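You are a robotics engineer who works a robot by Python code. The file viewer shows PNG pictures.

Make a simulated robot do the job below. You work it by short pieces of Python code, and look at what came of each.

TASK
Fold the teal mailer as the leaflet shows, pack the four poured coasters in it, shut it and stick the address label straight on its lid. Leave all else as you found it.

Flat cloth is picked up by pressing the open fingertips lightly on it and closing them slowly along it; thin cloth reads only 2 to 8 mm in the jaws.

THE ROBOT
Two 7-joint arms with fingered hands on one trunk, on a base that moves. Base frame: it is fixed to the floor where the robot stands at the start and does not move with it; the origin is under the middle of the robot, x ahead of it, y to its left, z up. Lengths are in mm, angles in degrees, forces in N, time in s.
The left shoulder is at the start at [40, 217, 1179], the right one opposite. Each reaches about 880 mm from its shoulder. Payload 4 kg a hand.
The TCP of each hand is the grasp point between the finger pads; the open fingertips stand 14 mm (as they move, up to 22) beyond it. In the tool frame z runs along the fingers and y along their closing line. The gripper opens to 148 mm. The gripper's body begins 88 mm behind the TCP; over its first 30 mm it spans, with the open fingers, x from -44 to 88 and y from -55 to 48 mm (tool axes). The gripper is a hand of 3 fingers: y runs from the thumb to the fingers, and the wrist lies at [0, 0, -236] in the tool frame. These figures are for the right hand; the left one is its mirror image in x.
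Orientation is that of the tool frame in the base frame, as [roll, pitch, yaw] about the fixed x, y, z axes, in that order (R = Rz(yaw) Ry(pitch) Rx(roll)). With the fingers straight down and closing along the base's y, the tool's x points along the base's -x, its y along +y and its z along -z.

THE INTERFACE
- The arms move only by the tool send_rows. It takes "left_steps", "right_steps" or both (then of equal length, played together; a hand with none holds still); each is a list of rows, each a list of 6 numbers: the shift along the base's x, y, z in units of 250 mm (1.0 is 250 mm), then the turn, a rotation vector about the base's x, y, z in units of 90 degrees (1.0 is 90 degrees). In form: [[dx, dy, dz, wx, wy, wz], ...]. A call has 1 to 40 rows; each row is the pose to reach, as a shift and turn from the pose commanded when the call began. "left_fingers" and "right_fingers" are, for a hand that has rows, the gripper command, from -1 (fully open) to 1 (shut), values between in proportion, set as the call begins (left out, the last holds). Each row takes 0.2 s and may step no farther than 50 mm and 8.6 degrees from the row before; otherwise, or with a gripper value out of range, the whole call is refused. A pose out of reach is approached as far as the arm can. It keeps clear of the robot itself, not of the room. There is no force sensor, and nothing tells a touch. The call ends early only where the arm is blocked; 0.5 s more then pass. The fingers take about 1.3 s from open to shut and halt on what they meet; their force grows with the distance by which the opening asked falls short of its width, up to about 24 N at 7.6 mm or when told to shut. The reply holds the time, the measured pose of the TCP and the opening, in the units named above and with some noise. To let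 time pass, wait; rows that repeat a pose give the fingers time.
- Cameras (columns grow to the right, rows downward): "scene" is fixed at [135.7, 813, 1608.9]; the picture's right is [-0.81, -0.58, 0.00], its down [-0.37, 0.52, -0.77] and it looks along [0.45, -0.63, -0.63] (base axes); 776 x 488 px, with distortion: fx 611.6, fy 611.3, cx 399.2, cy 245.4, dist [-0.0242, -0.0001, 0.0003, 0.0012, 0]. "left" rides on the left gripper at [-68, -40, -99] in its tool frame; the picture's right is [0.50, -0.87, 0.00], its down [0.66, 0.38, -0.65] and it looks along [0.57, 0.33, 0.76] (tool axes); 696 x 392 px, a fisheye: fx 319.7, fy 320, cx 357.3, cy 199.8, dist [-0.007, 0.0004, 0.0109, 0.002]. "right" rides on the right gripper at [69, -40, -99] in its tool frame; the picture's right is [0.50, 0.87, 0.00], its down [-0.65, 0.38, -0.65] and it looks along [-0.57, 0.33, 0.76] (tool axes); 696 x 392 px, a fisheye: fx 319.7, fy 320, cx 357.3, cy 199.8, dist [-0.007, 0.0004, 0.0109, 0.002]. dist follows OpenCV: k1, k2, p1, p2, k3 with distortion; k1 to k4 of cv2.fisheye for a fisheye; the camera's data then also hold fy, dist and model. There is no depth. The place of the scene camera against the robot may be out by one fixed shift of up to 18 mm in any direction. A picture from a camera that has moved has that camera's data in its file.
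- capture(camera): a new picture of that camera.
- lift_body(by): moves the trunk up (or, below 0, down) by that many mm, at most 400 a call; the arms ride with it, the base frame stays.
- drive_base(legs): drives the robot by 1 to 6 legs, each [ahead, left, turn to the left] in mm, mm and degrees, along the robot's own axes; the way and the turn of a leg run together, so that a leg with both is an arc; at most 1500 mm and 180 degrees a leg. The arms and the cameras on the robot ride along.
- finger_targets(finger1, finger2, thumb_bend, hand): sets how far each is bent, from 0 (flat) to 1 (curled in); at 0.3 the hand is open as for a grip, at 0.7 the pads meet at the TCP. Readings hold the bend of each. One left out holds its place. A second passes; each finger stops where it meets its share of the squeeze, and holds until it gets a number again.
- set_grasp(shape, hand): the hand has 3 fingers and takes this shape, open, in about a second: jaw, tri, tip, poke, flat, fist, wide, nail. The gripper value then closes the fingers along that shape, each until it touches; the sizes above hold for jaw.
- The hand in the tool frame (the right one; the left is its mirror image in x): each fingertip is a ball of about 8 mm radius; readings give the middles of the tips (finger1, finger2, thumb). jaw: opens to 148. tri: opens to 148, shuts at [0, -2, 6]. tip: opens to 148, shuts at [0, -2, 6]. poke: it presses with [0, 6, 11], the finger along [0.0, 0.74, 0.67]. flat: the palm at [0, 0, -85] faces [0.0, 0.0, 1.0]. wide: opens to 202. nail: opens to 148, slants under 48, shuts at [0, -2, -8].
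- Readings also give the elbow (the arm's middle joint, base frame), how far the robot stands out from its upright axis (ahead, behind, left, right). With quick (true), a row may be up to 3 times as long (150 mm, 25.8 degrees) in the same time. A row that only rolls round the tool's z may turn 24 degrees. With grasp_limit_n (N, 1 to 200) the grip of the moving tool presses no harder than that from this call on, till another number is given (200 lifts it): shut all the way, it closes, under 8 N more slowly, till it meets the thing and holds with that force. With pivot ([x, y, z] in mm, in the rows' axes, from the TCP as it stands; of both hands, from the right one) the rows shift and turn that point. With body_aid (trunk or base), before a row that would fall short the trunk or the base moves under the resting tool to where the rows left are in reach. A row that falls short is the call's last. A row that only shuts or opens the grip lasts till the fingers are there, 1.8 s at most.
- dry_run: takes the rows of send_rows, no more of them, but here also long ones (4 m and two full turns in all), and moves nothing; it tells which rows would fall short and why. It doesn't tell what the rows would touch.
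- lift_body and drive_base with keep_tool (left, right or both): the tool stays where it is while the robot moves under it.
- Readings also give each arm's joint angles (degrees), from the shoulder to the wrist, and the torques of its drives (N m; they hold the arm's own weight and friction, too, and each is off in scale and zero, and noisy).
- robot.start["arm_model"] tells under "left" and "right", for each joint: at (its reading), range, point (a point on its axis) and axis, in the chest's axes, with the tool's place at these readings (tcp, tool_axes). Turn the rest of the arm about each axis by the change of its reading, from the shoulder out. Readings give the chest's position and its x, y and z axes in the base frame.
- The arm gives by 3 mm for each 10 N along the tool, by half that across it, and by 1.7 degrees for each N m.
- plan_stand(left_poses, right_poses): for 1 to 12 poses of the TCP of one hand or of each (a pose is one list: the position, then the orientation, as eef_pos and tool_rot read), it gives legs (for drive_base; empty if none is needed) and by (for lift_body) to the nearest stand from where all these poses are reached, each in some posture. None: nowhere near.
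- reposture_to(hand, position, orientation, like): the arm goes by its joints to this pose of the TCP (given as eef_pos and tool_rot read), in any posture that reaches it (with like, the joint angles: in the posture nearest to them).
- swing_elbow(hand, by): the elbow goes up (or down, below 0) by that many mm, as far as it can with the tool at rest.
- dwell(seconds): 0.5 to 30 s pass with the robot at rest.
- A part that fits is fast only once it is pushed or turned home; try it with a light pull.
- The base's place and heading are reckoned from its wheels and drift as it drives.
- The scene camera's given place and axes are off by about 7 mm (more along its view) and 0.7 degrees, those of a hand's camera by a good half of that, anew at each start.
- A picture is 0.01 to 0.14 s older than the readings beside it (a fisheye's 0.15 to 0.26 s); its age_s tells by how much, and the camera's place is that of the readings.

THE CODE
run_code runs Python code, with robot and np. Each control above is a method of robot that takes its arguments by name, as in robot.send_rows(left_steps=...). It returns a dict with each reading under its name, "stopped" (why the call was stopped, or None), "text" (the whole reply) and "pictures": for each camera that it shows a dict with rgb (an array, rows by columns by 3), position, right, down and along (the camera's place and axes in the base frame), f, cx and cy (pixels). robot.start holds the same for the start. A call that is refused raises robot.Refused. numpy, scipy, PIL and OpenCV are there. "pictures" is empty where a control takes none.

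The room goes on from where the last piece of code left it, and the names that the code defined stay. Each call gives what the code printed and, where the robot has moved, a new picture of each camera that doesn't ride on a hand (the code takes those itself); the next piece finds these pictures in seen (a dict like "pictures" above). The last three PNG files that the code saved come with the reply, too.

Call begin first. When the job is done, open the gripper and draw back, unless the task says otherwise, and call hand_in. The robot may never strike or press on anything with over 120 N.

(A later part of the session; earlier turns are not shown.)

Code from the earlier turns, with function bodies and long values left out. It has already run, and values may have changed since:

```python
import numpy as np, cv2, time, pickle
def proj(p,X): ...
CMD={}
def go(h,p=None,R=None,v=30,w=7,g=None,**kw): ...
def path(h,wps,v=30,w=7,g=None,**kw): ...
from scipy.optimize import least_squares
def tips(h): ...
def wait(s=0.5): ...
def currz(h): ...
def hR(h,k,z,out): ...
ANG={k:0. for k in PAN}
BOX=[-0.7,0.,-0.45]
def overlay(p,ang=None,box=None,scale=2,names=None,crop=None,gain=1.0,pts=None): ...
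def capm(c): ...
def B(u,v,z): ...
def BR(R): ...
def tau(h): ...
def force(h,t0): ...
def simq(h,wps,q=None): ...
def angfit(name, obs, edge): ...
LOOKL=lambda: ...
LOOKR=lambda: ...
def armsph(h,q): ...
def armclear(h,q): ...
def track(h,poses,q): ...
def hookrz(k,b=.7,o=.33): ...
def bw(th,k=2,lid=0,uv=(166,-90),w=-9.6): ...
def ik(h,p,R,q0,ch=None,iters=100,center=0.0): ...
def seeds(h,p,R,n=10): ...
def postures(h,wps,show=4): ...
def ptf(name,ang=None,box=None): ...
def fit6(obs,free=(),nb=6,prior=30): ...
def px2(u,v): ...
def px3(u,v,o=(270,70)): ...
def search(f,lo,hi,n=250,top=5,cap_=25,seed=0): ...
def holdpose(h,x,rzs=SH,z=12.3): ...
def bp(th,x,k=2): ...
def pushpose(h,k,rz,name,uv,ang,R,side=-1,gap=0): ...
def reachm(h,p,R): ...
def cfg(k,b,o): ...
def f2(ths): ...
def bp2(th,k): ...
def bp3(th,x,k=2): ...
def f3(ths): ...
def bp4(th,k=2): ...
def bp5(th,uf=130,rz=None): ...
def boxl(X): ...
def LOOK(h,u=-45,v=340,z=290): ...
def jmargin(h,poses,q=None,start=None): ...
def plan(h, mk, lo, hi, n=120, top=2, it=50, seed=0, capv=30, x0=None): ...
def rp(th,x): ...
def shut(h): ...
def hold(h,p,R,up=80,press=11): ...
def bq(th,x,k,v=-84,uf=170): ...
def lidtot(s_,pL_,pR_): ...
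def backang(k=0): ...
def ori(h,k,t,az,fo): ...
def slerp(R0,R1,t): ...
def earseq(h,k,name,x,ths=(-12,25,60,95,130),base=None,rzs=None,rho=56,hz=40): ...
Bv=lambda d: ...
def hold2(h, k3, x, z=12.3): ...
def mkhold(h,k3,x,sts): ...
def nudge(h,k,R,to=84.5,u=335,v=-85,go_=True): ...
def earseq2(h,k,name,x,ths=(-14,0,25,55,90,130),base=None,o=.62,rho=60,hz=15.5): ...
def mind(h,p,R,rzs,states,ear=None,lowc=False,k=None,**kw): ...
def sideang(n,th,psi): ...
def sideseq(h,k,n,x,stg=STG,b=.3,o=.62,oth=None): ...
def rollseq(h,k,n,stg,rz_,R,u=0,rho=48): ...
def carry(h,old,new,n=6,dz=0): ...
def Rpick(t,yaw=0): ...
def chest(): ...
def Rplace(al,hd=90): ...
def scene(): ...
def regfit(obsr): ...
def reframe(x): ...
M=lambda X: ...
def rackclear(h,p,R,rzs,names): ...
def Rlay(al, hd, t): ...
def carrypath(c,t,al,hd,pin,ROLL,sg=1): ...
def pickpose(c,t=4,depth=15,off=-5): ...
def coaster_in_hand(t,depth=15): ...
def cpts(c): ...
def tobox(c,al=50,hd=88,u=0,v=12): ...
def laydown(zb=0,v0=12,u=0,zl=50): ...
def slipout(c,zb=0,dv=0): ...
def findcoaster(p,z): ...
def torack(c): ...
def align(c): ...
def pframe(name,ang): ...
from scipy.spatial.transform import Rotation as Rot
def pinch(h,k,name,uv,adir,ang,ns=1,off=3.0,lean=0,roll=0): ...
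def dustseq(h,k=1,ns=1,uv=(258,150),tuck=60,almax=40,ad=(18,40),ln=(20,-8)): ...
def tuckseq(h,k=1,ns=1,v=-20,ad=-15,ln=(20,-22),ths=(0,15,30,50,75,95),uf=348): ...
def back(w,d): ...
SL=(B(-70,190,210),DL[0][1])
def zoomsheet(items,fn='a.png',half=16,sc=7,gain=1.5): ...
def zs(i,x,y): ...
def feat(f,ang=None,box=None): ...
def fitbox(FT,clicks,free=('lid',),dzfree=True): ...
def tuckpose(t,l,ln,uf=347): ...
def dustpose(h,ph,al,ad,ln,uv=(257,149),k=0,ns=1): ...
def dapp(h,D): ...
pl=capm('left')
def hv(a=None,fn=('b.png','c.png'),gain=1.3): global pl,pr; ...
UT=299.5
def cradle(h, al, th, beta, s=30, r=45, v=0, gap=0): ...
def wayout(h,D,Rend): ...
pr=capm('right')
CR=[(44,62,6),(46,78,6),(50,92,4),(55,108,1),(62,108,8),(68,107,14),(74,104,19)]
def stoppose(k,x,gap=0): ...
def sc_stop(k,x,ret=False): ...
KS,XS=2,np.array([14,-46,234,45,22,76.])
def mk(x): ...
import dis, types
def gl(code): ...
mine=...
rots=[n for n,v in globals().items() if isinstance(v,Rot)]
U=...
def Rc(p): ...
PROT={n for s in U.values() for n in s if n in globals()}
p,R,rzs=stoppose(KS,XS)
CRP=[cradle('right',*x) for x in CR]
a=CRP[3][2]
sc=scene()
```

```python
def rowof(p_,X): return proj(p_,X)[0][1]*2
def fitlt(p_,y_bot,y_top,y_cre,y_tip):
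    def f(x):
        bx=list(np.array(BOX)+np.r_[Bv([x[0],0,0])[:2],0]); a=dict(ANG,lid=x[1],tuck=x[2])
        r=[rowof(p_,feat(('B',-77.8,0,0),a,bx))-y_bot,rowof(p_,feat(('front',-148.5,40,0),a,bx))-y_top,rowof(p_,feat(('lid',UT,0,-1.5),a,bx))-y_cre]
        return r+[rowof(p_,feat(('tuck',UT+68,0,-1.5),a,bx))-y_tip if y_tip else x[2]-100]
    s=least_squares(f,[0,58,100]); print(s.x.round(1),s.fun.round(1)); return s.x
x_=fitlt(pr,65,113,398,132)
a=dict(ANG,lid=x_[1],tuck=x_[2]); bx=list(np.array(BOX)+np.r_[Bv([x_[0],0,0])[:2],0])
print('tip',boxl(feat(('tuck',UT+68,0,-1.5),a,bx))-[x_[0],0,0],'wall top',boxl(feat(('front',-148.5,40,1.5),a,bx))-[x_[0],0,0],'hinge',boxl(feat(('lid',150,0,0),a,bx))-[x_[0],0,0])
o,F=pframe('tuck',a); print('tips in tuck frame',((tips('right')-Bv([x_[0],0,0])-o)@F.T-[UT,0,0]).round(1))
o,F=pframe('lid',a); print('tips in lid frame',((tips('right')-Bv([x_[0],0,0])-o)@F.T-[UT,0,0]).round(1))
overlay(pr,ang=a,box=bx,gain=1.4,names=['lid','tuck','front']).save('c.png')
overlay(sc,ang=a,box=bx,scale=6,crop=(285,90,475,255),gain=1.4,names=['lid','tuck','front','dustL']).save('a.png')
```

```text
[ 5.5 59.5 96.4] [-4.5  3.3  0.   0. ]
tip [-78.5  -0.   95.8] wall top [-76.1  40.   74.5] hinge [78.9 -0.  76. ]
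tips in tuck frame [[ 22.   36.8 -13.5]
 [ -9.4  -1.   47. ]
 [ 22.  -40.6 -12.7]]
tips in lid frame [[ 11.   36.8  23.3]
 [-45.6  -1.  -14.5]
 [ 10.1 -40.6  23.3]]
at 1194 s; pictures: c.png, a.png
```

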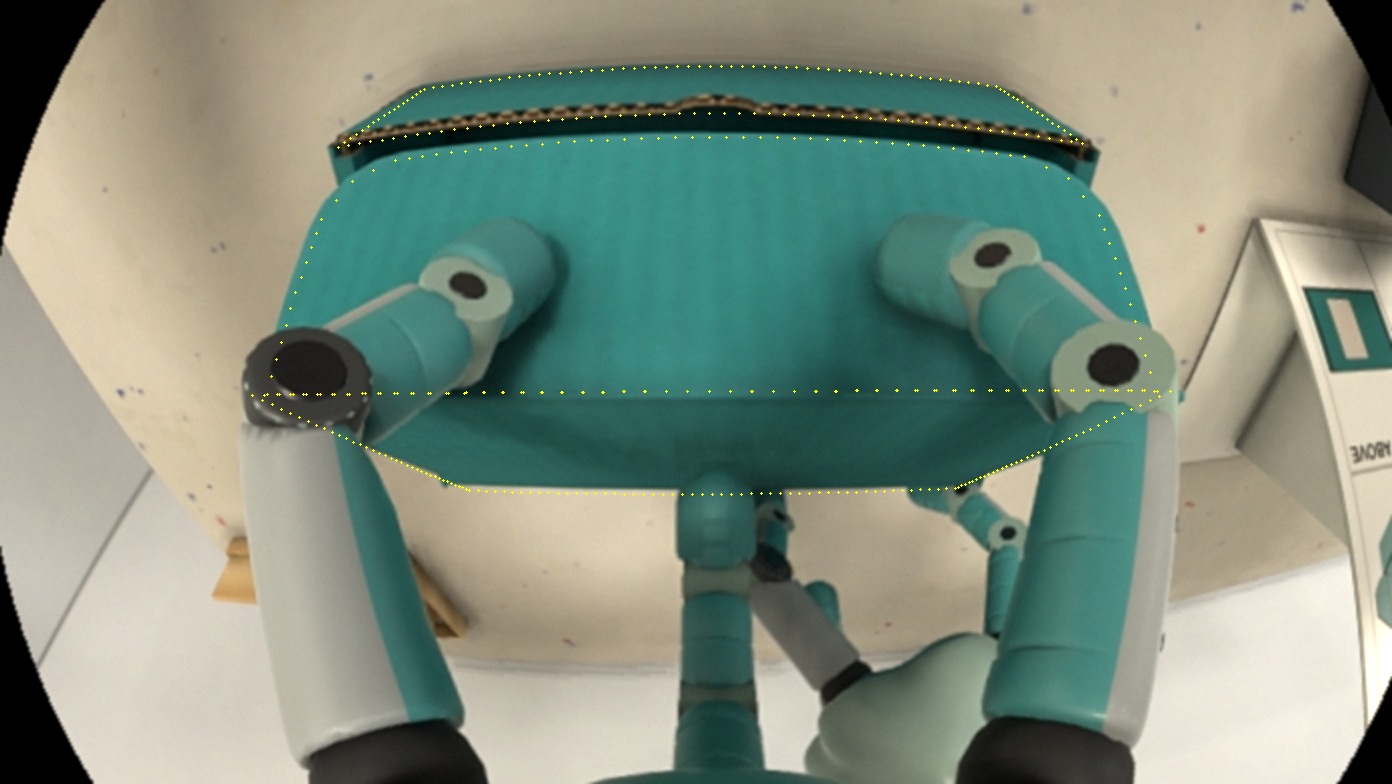

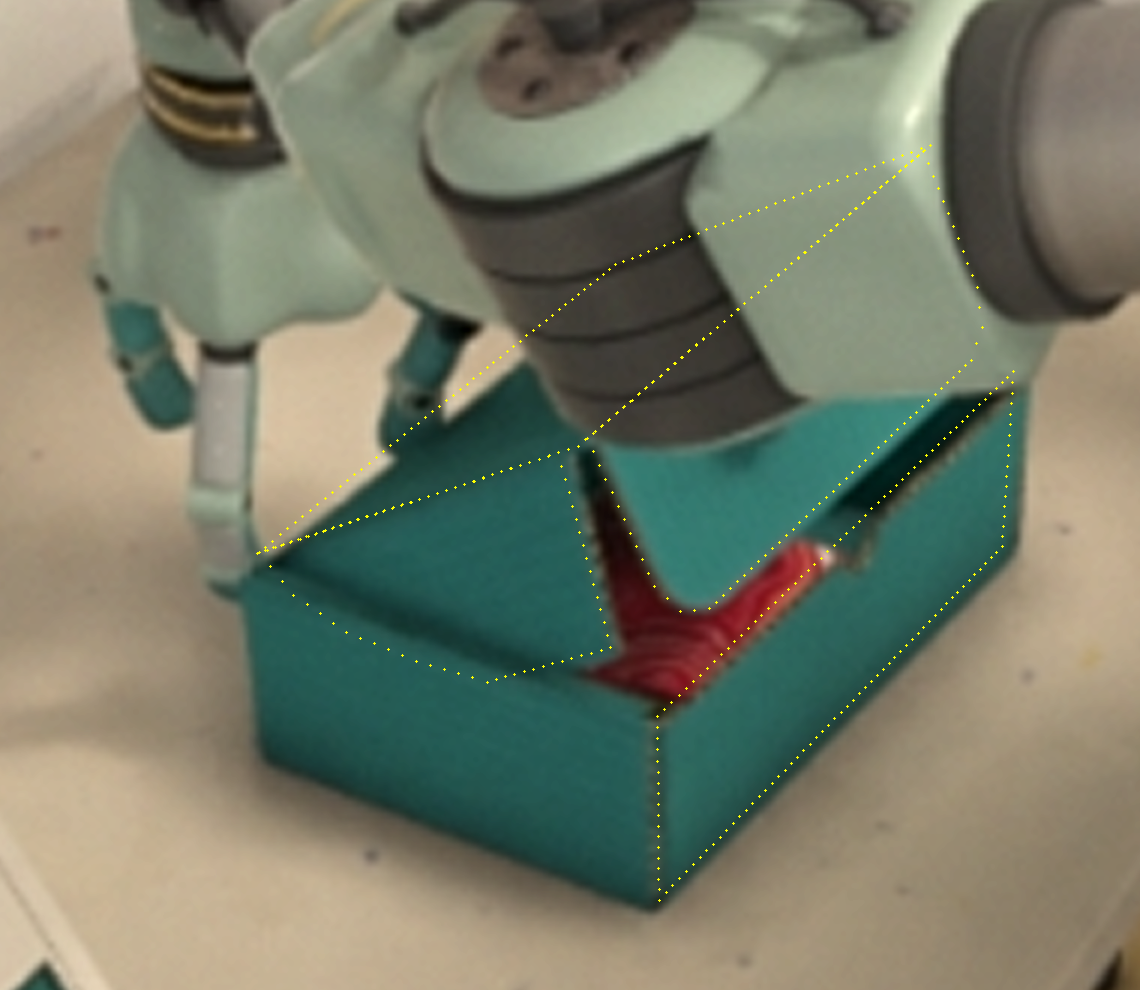

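```python
p0,R0=CMD['right']
go('right',p0+Bv([6,0,-1.5]),R0,v=3); wait(.5)
print(boxl(tips('right')),boxl(tips('left')))
pr=capm('right'); overlay(pr,gain=1.4,names=[]).save('c.png')
sc=scene(); overlay(sc,scale=6,crop=(285,90,475,255),gain=1.4,names=[]).save('a.png')
def prof(p_,x0=340,x1=375):
    g=p_['rgb'][:,x0:x1].astype(float).mean(1); d=np.abs(np.diff(g,axis=0)).sum(1); from scipy.signal import find_peaks
    i,_=find_peaks(d,height=9); print([(int(2*(j+.5)),int(d[j])) for j in i if j<260])
prof(pr); prof(pr,290,310)
```

```text
right pos [-33.9  12.8 146.6] err [-3.9 -0.2  1.1] aerr [-0.1  0.5  0.3] gap 74.4 q [ 100.    6. -120.   84.  124.  -74.   34.] t 1194.8
[[-57.6  37.6 140.1]
 [ 10.4  -0.3 141.5]
 [-56.8 -40.4 140.9]] [[159.   54.   79.9]
 [ 98.1  99.5  61.7]
 [ 88.7  23.   74. ]]
[(51, 44), (81, 29), (87, 29), (91, 73), (125, 29), (133, 92), (137, 65), (141, 30), (145, 16), (149, 16), (153, 20), (159, 59), (389, 27)]
[(55, 46), (91, 30), (95, 34), (101, 77), (127, 38), (133, 21), (139, 48), (143, 15), (151, 23), (161, 34), (389, 24), (485, 111)]
at 1195 s; pictures: scene, c.png, a.png
```

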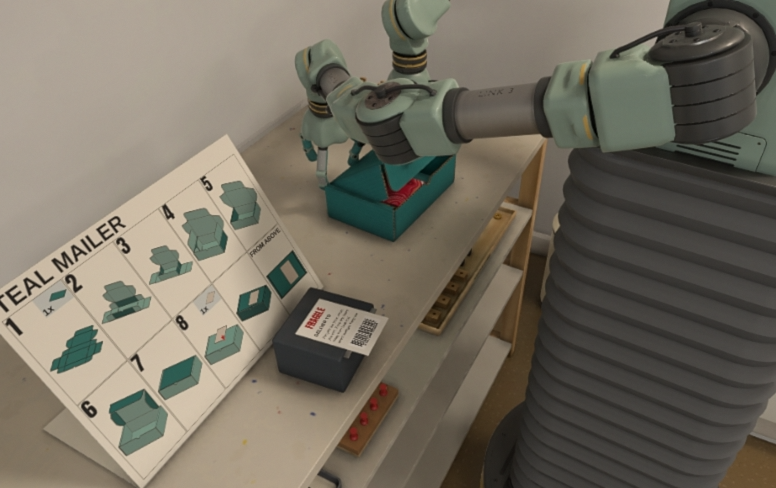

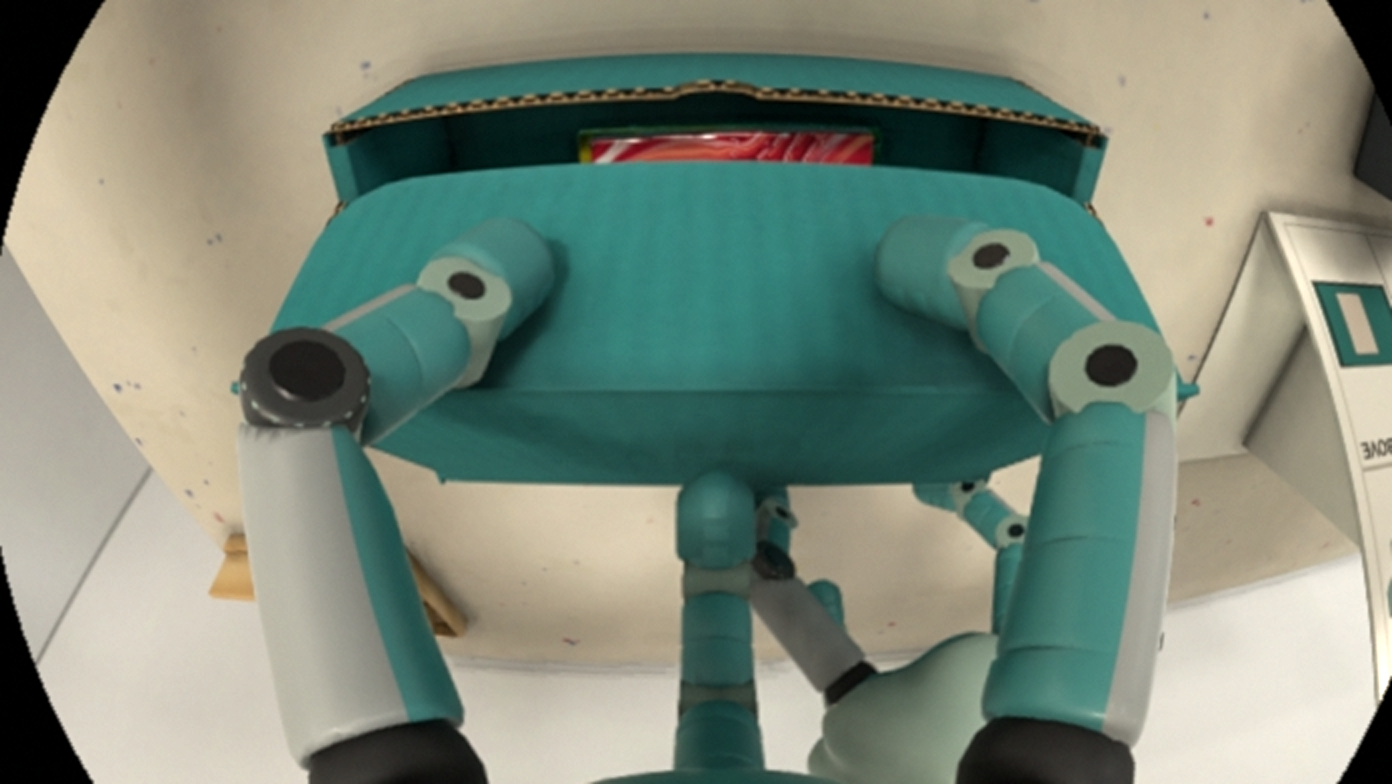

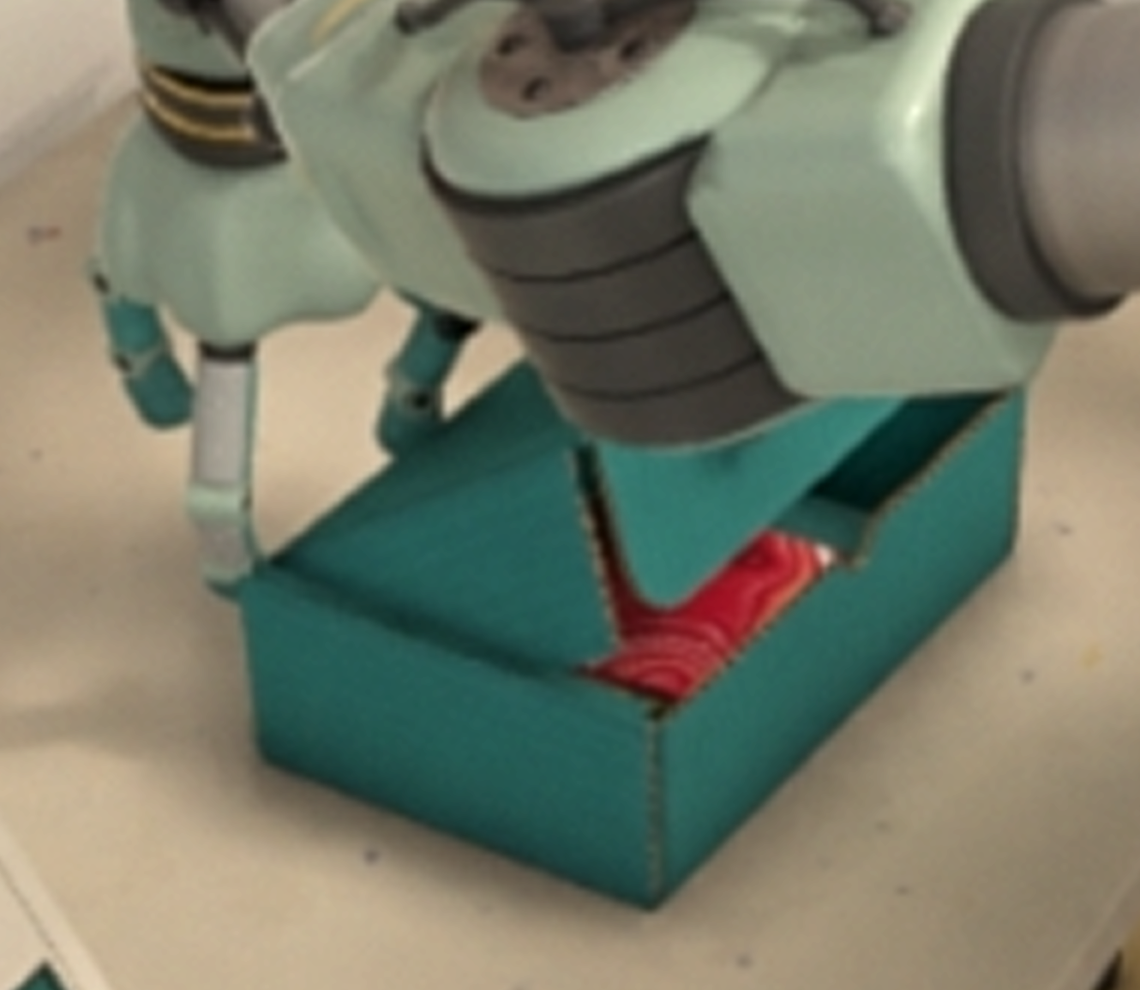

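```python
x_=fitlt(pr,53,97,390,161)
a=dict(ANG,lid=x_[1],tuck=x_[2]); bx=list(np.array(BOX)+np.r_[Bv([x_[0],0,0])[:2],0])
tipl=boxl(feat(('tuck',UT+68,0,-1.5),a,bx))-[x_[0],0,0]; print('tip',tipl,'radius',np.hypot(tipl[0][0]-78.9,tipl[0][2]-76) if tipl.ndim>1 else np.hypot(tipl[0]-78.9,tipl[2]-76))
HG=B(78.9+4.5,0,76); ax=Bv([0,-1,0])
def abouthinge(p_,R_,d): Q=Rot.from_rotvec(ax*np.radians(d)); return HG+Q.apply(p_-HG),Q*R_
p0,R0=CMD['right']; Wc=[abouthinge(p0,R0,d) for d in (3,6,9,12)]
print([boxl(w[0]).round(0) for w in Wc],simq('right',Wc))
if x_[2]>104.5:
    path('right',Wc,v=4,w=2); wait(.5)
    print(boxl(tips('right')),boxl(tips('left')))
    pr=capm('right'); overlay(pr,gain=1.4,names=[]).save('c.png')
    sc=scene(); overlay(sc,scale=6,crop=(285,90,475,255),gain=1.4,names=[]).save('a.png')
```

```text
[  5.9  59.1 108.9] [-5.1  3.8  0.   0. ]
tip [-64.6   0.   91.6] radius 144.3435919494852
[array([-34.,   0., 139.]), array([-38.,   0., 133.]), array([-40.,   0., 127.]), array([-43.,   0., 120.])] end [ 101.    5. -126.   96.  100.  -64.   53.    0.] min [100. -71.  37.] max [ 96. 118. -64.  53.   0.]
right pos [-44.9  13.  120.7] err [-3.  -0.8  0.4] aerr [0.  0.5 0.2] gap 74.5 q [ 102.    5. -126.   98.  101.  -63.   53.] t 1197.6
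[[-66.4  37.7 110.8]
 [ -1.   -0.9 125.3]
 [-66.  -39.9 110.5]] [[161.3  54.7  81.4]
 [100.2 100.   63. ]
 [ 91.3  23.5  75.4]]
at 1198 s; pictures: scene, c.png, a.png
```

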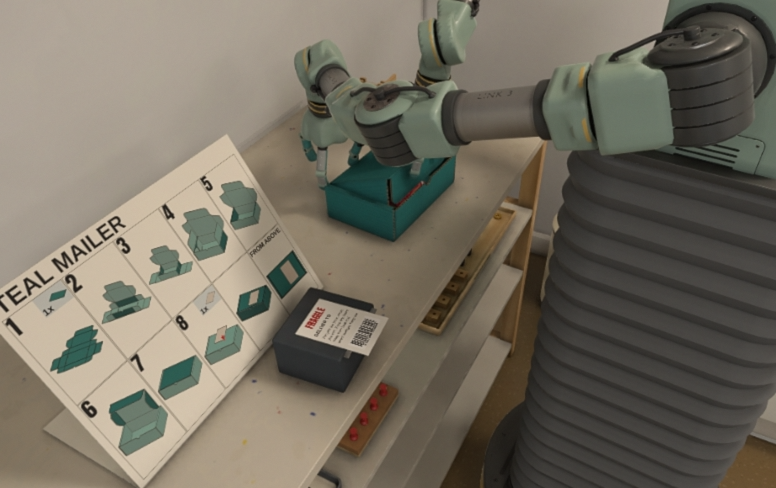

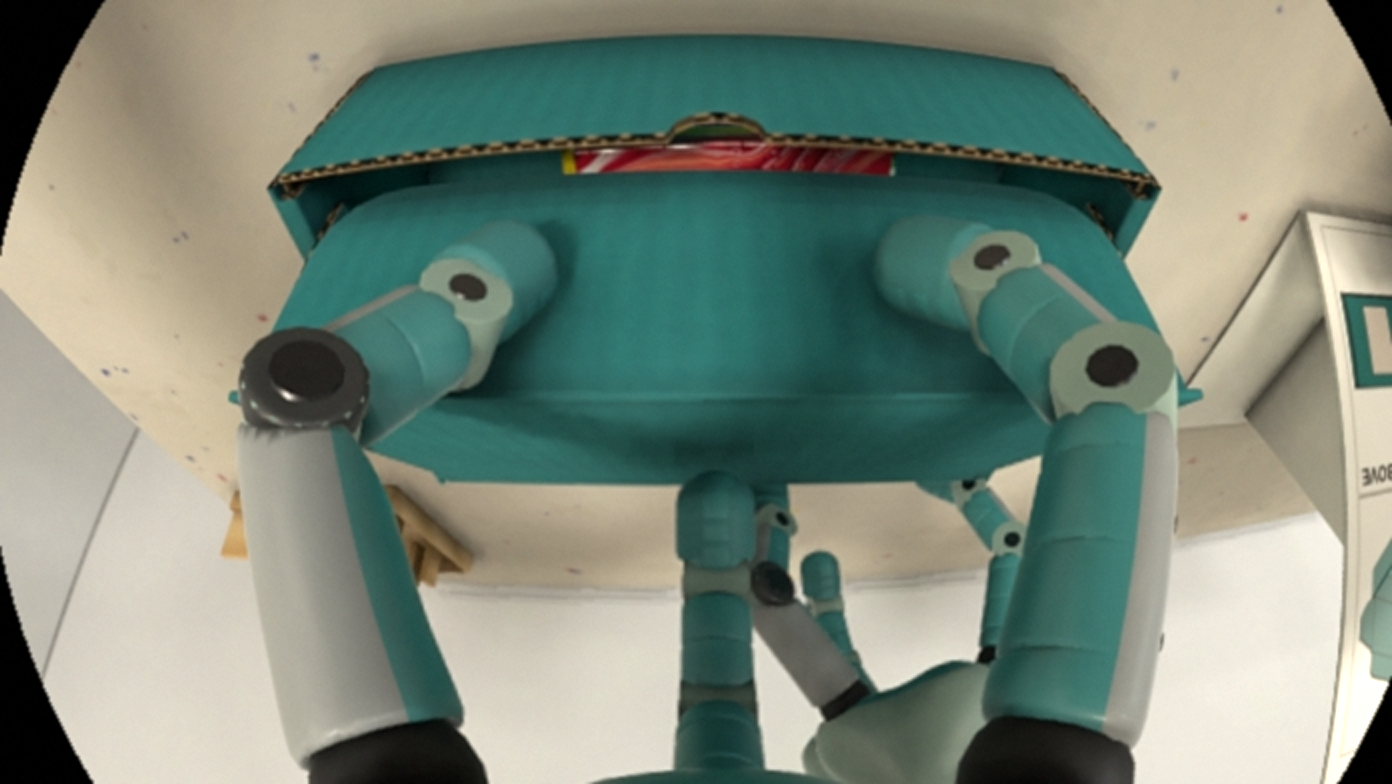

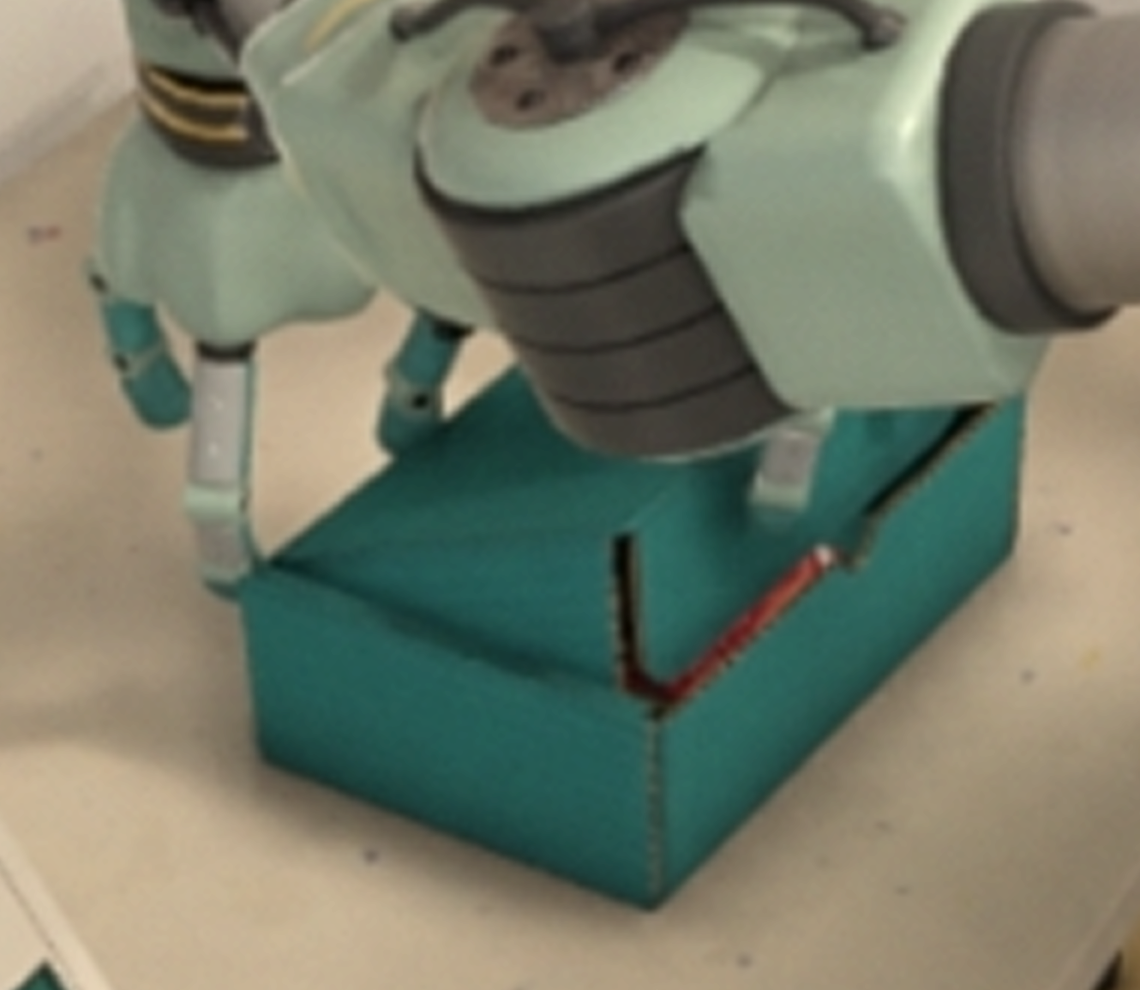

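```python
p0,R0=CMD['right']; Wc=[abouthinge(p0,R0,d) for d in (3.5,7)]; Wc=[(Wc[0][0]+Bv([-2,0,0]),Wc[0][1]),(Wc[1][0]+Bv([-5,0,0]),Wc[1][1])]
path('right',Wc,v=4,w=2); print(boxl(tips('right')))
p0,R0=CMD['right']; go('right',p0+Bv([-12,0,2]),R0,v=3); wait(.5); print(boxl(tips('right')))
pr=capm('right'); overlay(pr,gain=1.4,names=[]).save('b.png')
go('right',p0+Bv([-16,0,14]),R0,v=3); wait(1)
pr=capm('right'); overlay(pr,gain=1.4,names=[]).save('c.png')
sc=scene(); overlay(sc,scale=6,crop=(285,90,475,255),gain=1.4,names=[]).save('a.png')
```

```text
right pos [-52.4  13.5 103.7] err [-1.1 -1.  -0.9] aerr [0.1 0.5 0.1] gap 73.0 q [  99.    5. -127.  104.   86.  -68.   69.] t 1199.9
[[-72.7  37.6  89.3]
 [ -9.3  -1.  113.7]
 [-71.6 -38.8  90.4]]
right pos [-63.3  14.  106.2] err [ 0.1 -1.4 -0.4] aerr [0.1 0.3 0.1] gap 74.2 q [ 100.    5. -127.  106.   85.  -68.   72.] t 1201.4
[[-83.9  38.1  93.7]
 [-19.2  -1.7 116.1]
 [-83.5 -40.6  93.5]]
right pos [-67.   14.7 118.3] err [ 0.3 -0.9 -0.3] aerr [0.1 0.3 0.1] gap 74.2 q [ 101.    5. -126.  108.   86.  -69.   72.] t 1203.6
at 1205 s; pictures: scene, b.png, c.png, a.png
```

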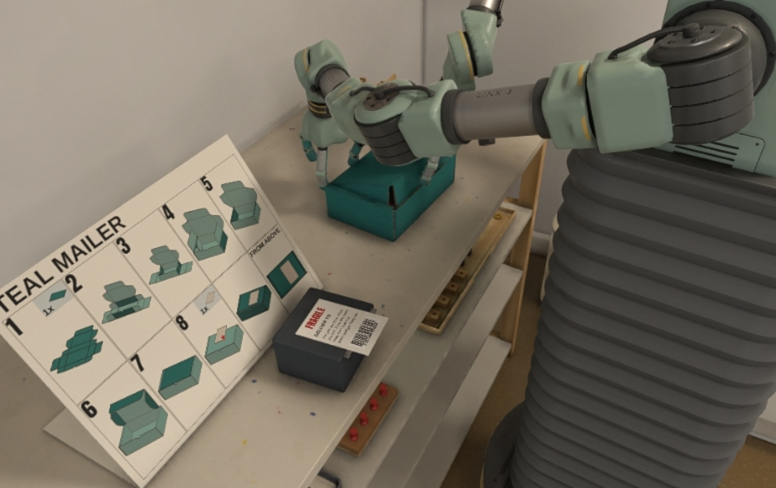

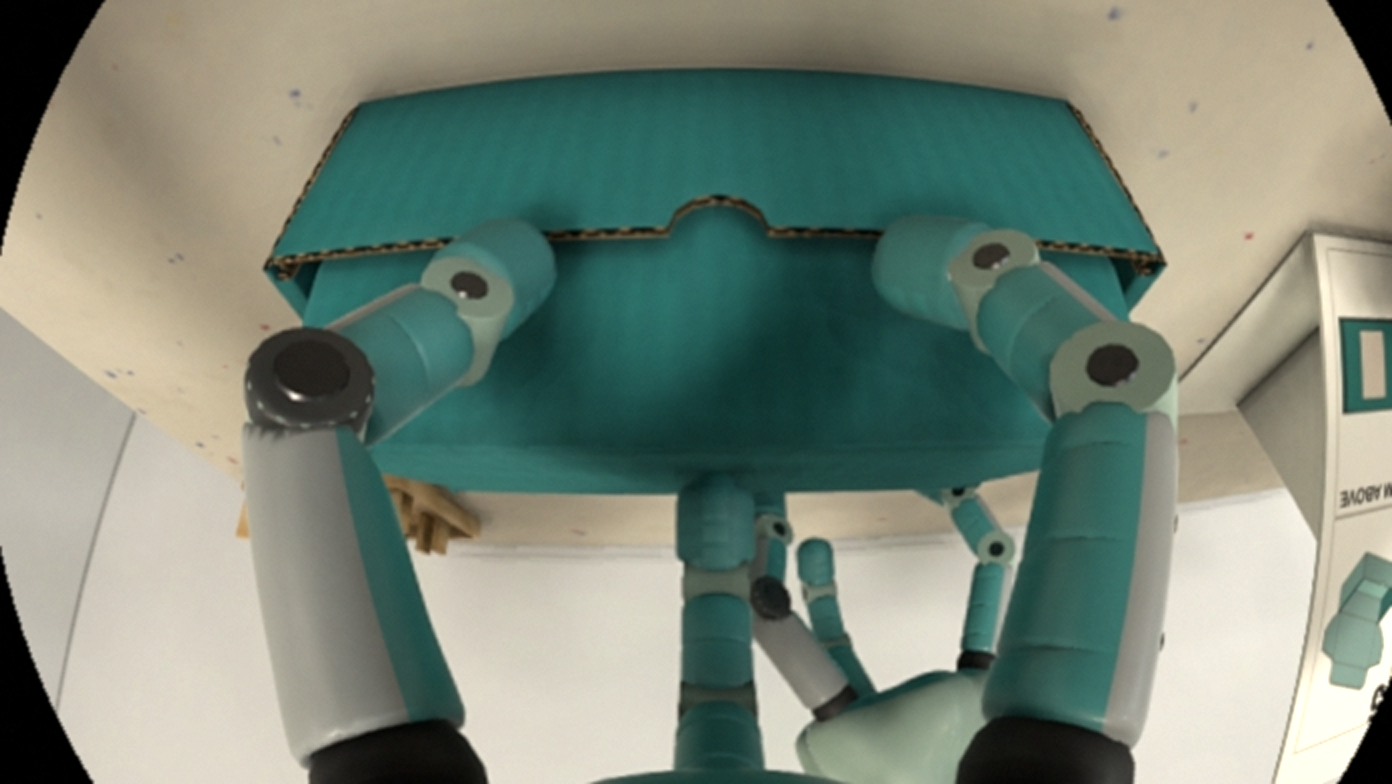

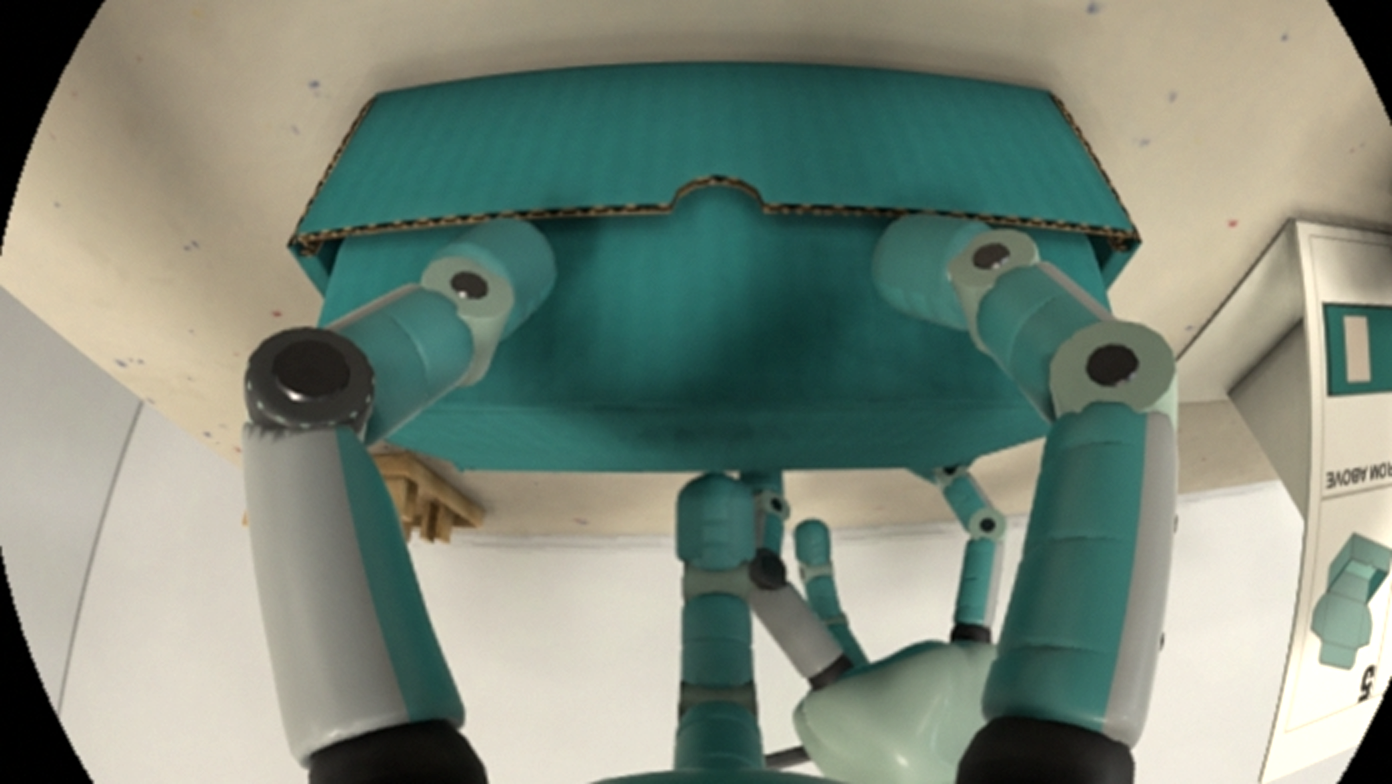

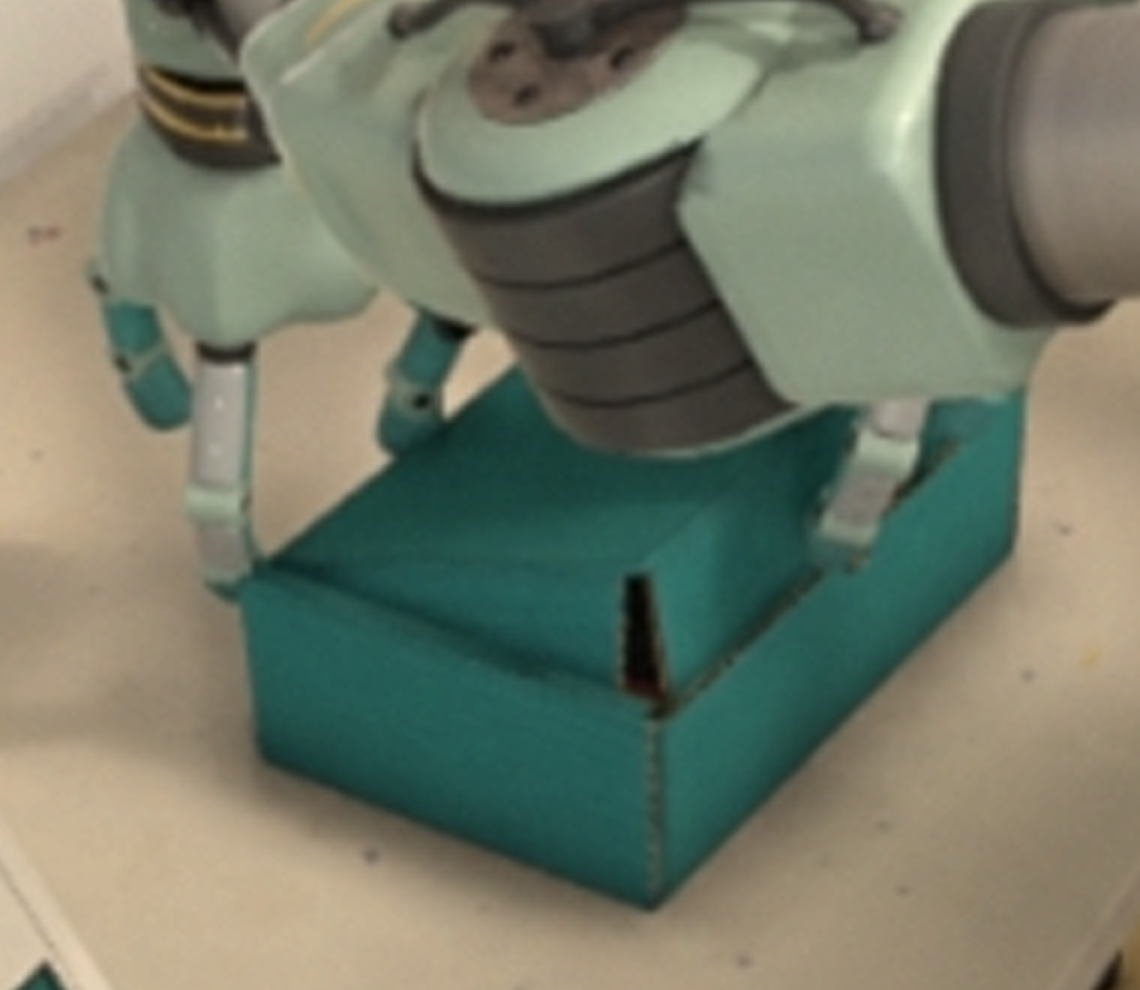

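```python
BOX[:2]=list(np.array(BOX[:2])+Bv([4,0,0])[:2]); ANG.update(lid=75,tuck=99)
p,R=CMD['left']
path('left',[(p+Bv([14,0,8]),R),(p+Bv([18,20,50]),R),(B(80,150,170),R),(B(-40,215,200),slerp(R,SL[1],.5)),SL],v=20,w=6)
def presspose(u,z,beta=18,v=0,r=45):
    zz=Bv([np.sin(np.radians(beta)),0,-np.cos(np.radians(beta))]); out=Bv([np.cos(np.radians(beta)),0,np.sin(np.radians(beta))])
    return B(u,v,z)+out*r/2-6*zz,hR('right',1,zz,out)
p0,R0=CMD['right']
path('right',[(p0+Bv([-6,0,30]),R0),presspose(-60,140),presspose(-52,130)],v=10,w=3)
t0=tau('right')
for z in (112,100,92):
    go('right',*presspose(np.interp(z,[86,125],[-56,-52]),z),v=4); wait(.5); print(boxl(tips('right'))[:,2],force('right',t0))
hv(dict(ANG,lid=88,tuck=90),gain=1.4)
sc=scene(); overlay(sc,scale=6,crop=(285,90,475,255),gain=1.4,names=[]).save('a.png')
```

```text
left pos [-65.6 208.4 209.3] err [-1.9  2.3 -0.7] aerr [-0.1 -0.   0.1] gap 74.0 q [  61.   52.  -57.  122.  106. -103.  -21.] t 1213.0
right pos [-28.2  12.6 142.6] err [-0.7 -0.2 -0.1] aerr [0.  0.3 0.1] gap 74.2 q [ 103.    6. -124.  100.   96.  -68.   58.] t 1215.5
right pos [-30.1  13.5 126.9] err [-1.2  0.6  2.2] aerr [-0.1  0.3  0.1] gap 74.8 q [ 101.    6. -124.   99.   94.  -67.   59.] t 1217.1
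[113.8 135.1 114.6] [ 0.2 -0.7  1.1]
right pos [-30.   13.9 113. ] err [0.1 0.9 0.3] aerr [0.2 0.3 0. ] gap 74.1 q [  99.    6. -125.   98.   92.  -66.   59.] t 1219.0
[100.2 120.9 100.6] [ 1.6  0.4 -2. ]
right pos [-30.9  13.1 104.4] err [ 0.1  0.  -0.3] aerr [0.2 0.4 0.1] gap 74.5 q [  98.    6. -125.   98.   91.  -66.   60.] t 1220.8
[ 92.  113.1  91.9] [ 1.4 -0.3 -1.7]
at 1221 s; pictures: scene, b.png, c.png, a.png
```

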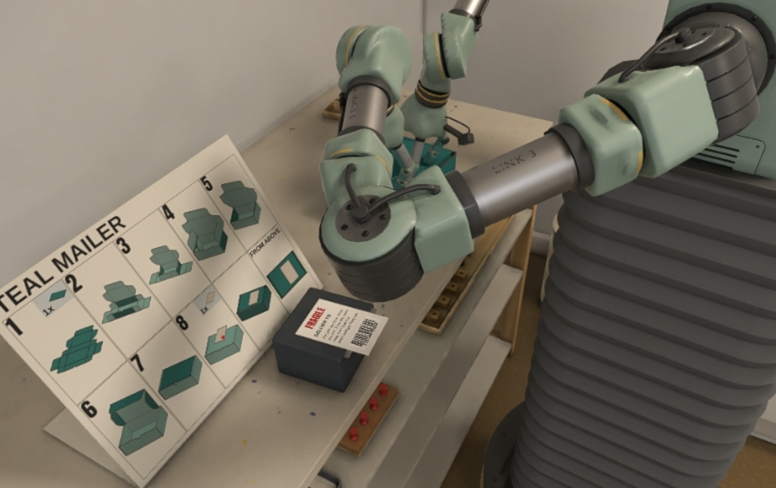

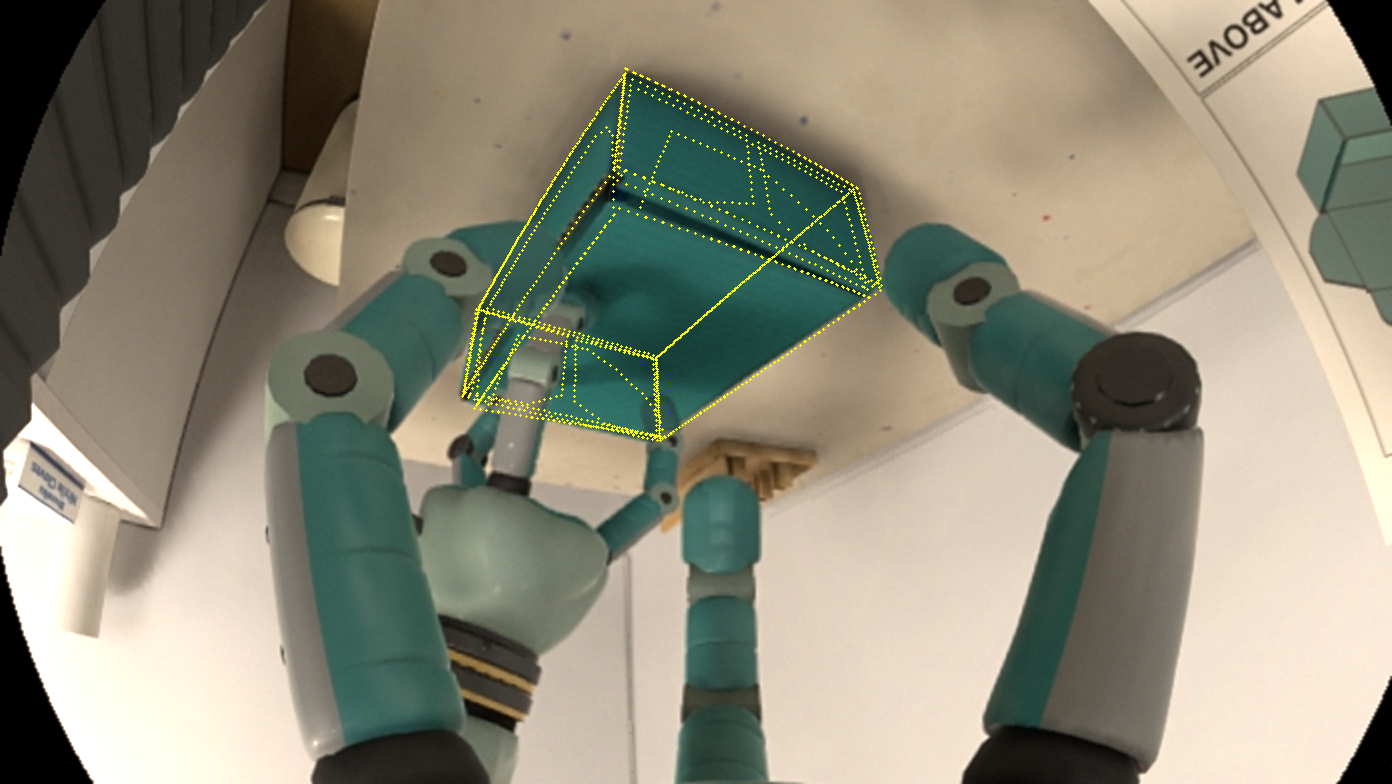

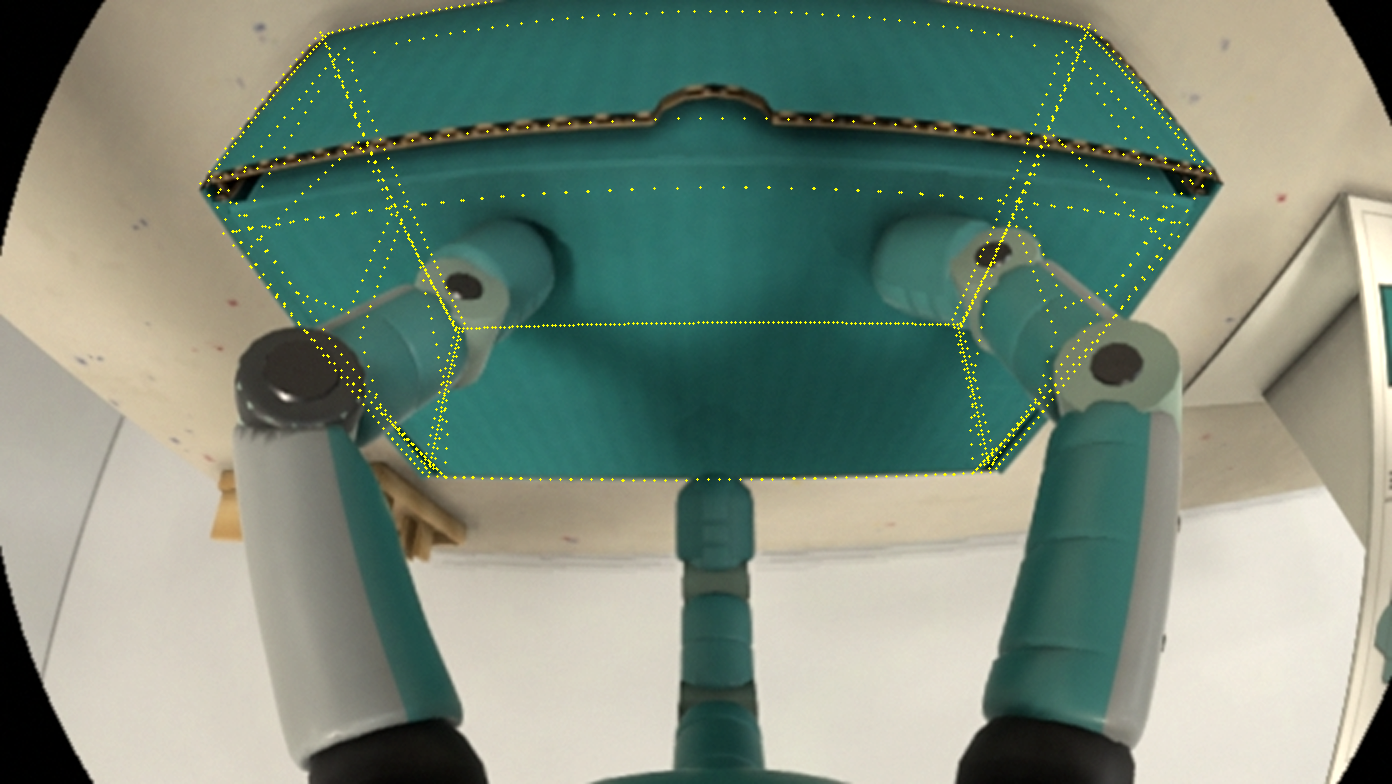

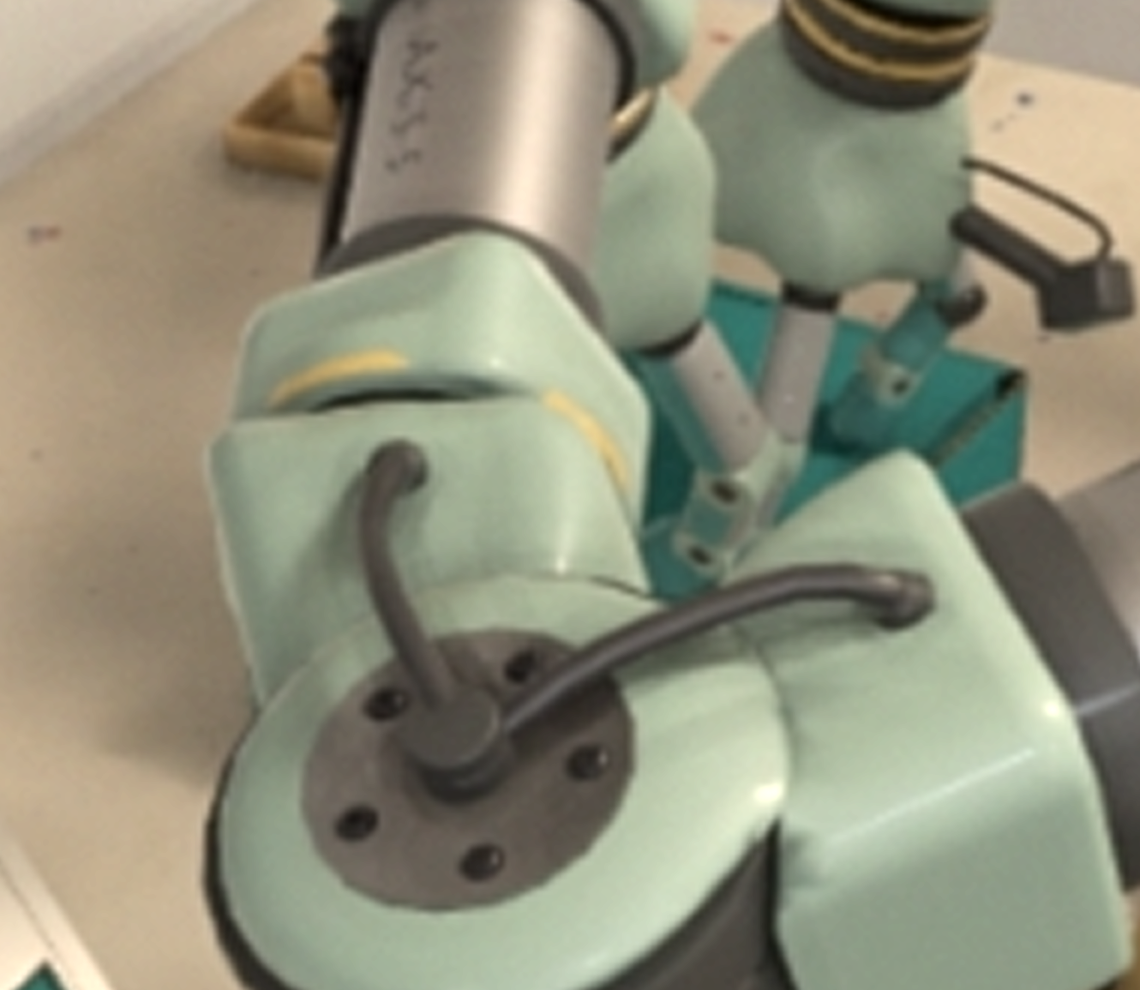

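```python
t0=tau('right')
for z in (89,86,83,80,77,74):
    go('right',*presspose(-56,z),v=3,quiet=True); wait(.5); f_=force('right',t0); print(z,boxl(tips('right'))[:,2],f_,currz('right'))
    if f_[2]>11: break
hv(dict(ANG,lid=92,tuck=90),gain=1.4)
overlay(pr,gain=1.4,names=[]).save('c.png');overlay(pl,gain=1.6,names=[],scale=5,crop=(210,20,460,235)).save('b.png')
```

```text
89 [ 89.4 110.5  89.3] [-0.5 -0.9  1.6] [(44.841, 6.5), (45.7534, 5.8), (44.4, 6.2)]
86 [ 86.  107.   86.6] [0.4 0.4 2. ] [(45.5302, 5.9), (45.7534, 5.8), (44.9, 5.4)]
83 [ 82.8 103.3  83. ] [-0.7 -0.4  1.6] [(44.614200000000004, 5.8), (45.7534, 5.8), (44.9, 5.4)]
80 [ 82.2 103.   82.9] [-0.5 -1.   6.2] [(44.371399999999994, 6.2), (45.7534, 5.8), (44.9, 5.4)]
77 [ 83.  102.4  81.8] [-1.4 -0.4  9.2] [(44.221399999999996, 5.0), (45.7534, 5.8), (43.5, 6.0)]
74 [ 81.8 102.3  81.7] [-1.2 -0.4 17. ] [(43.708, 6.0), (45.7534, 5.8), (43.5, 6.0)]
at 1228 s; pictures: scene, c.png, b.png
```

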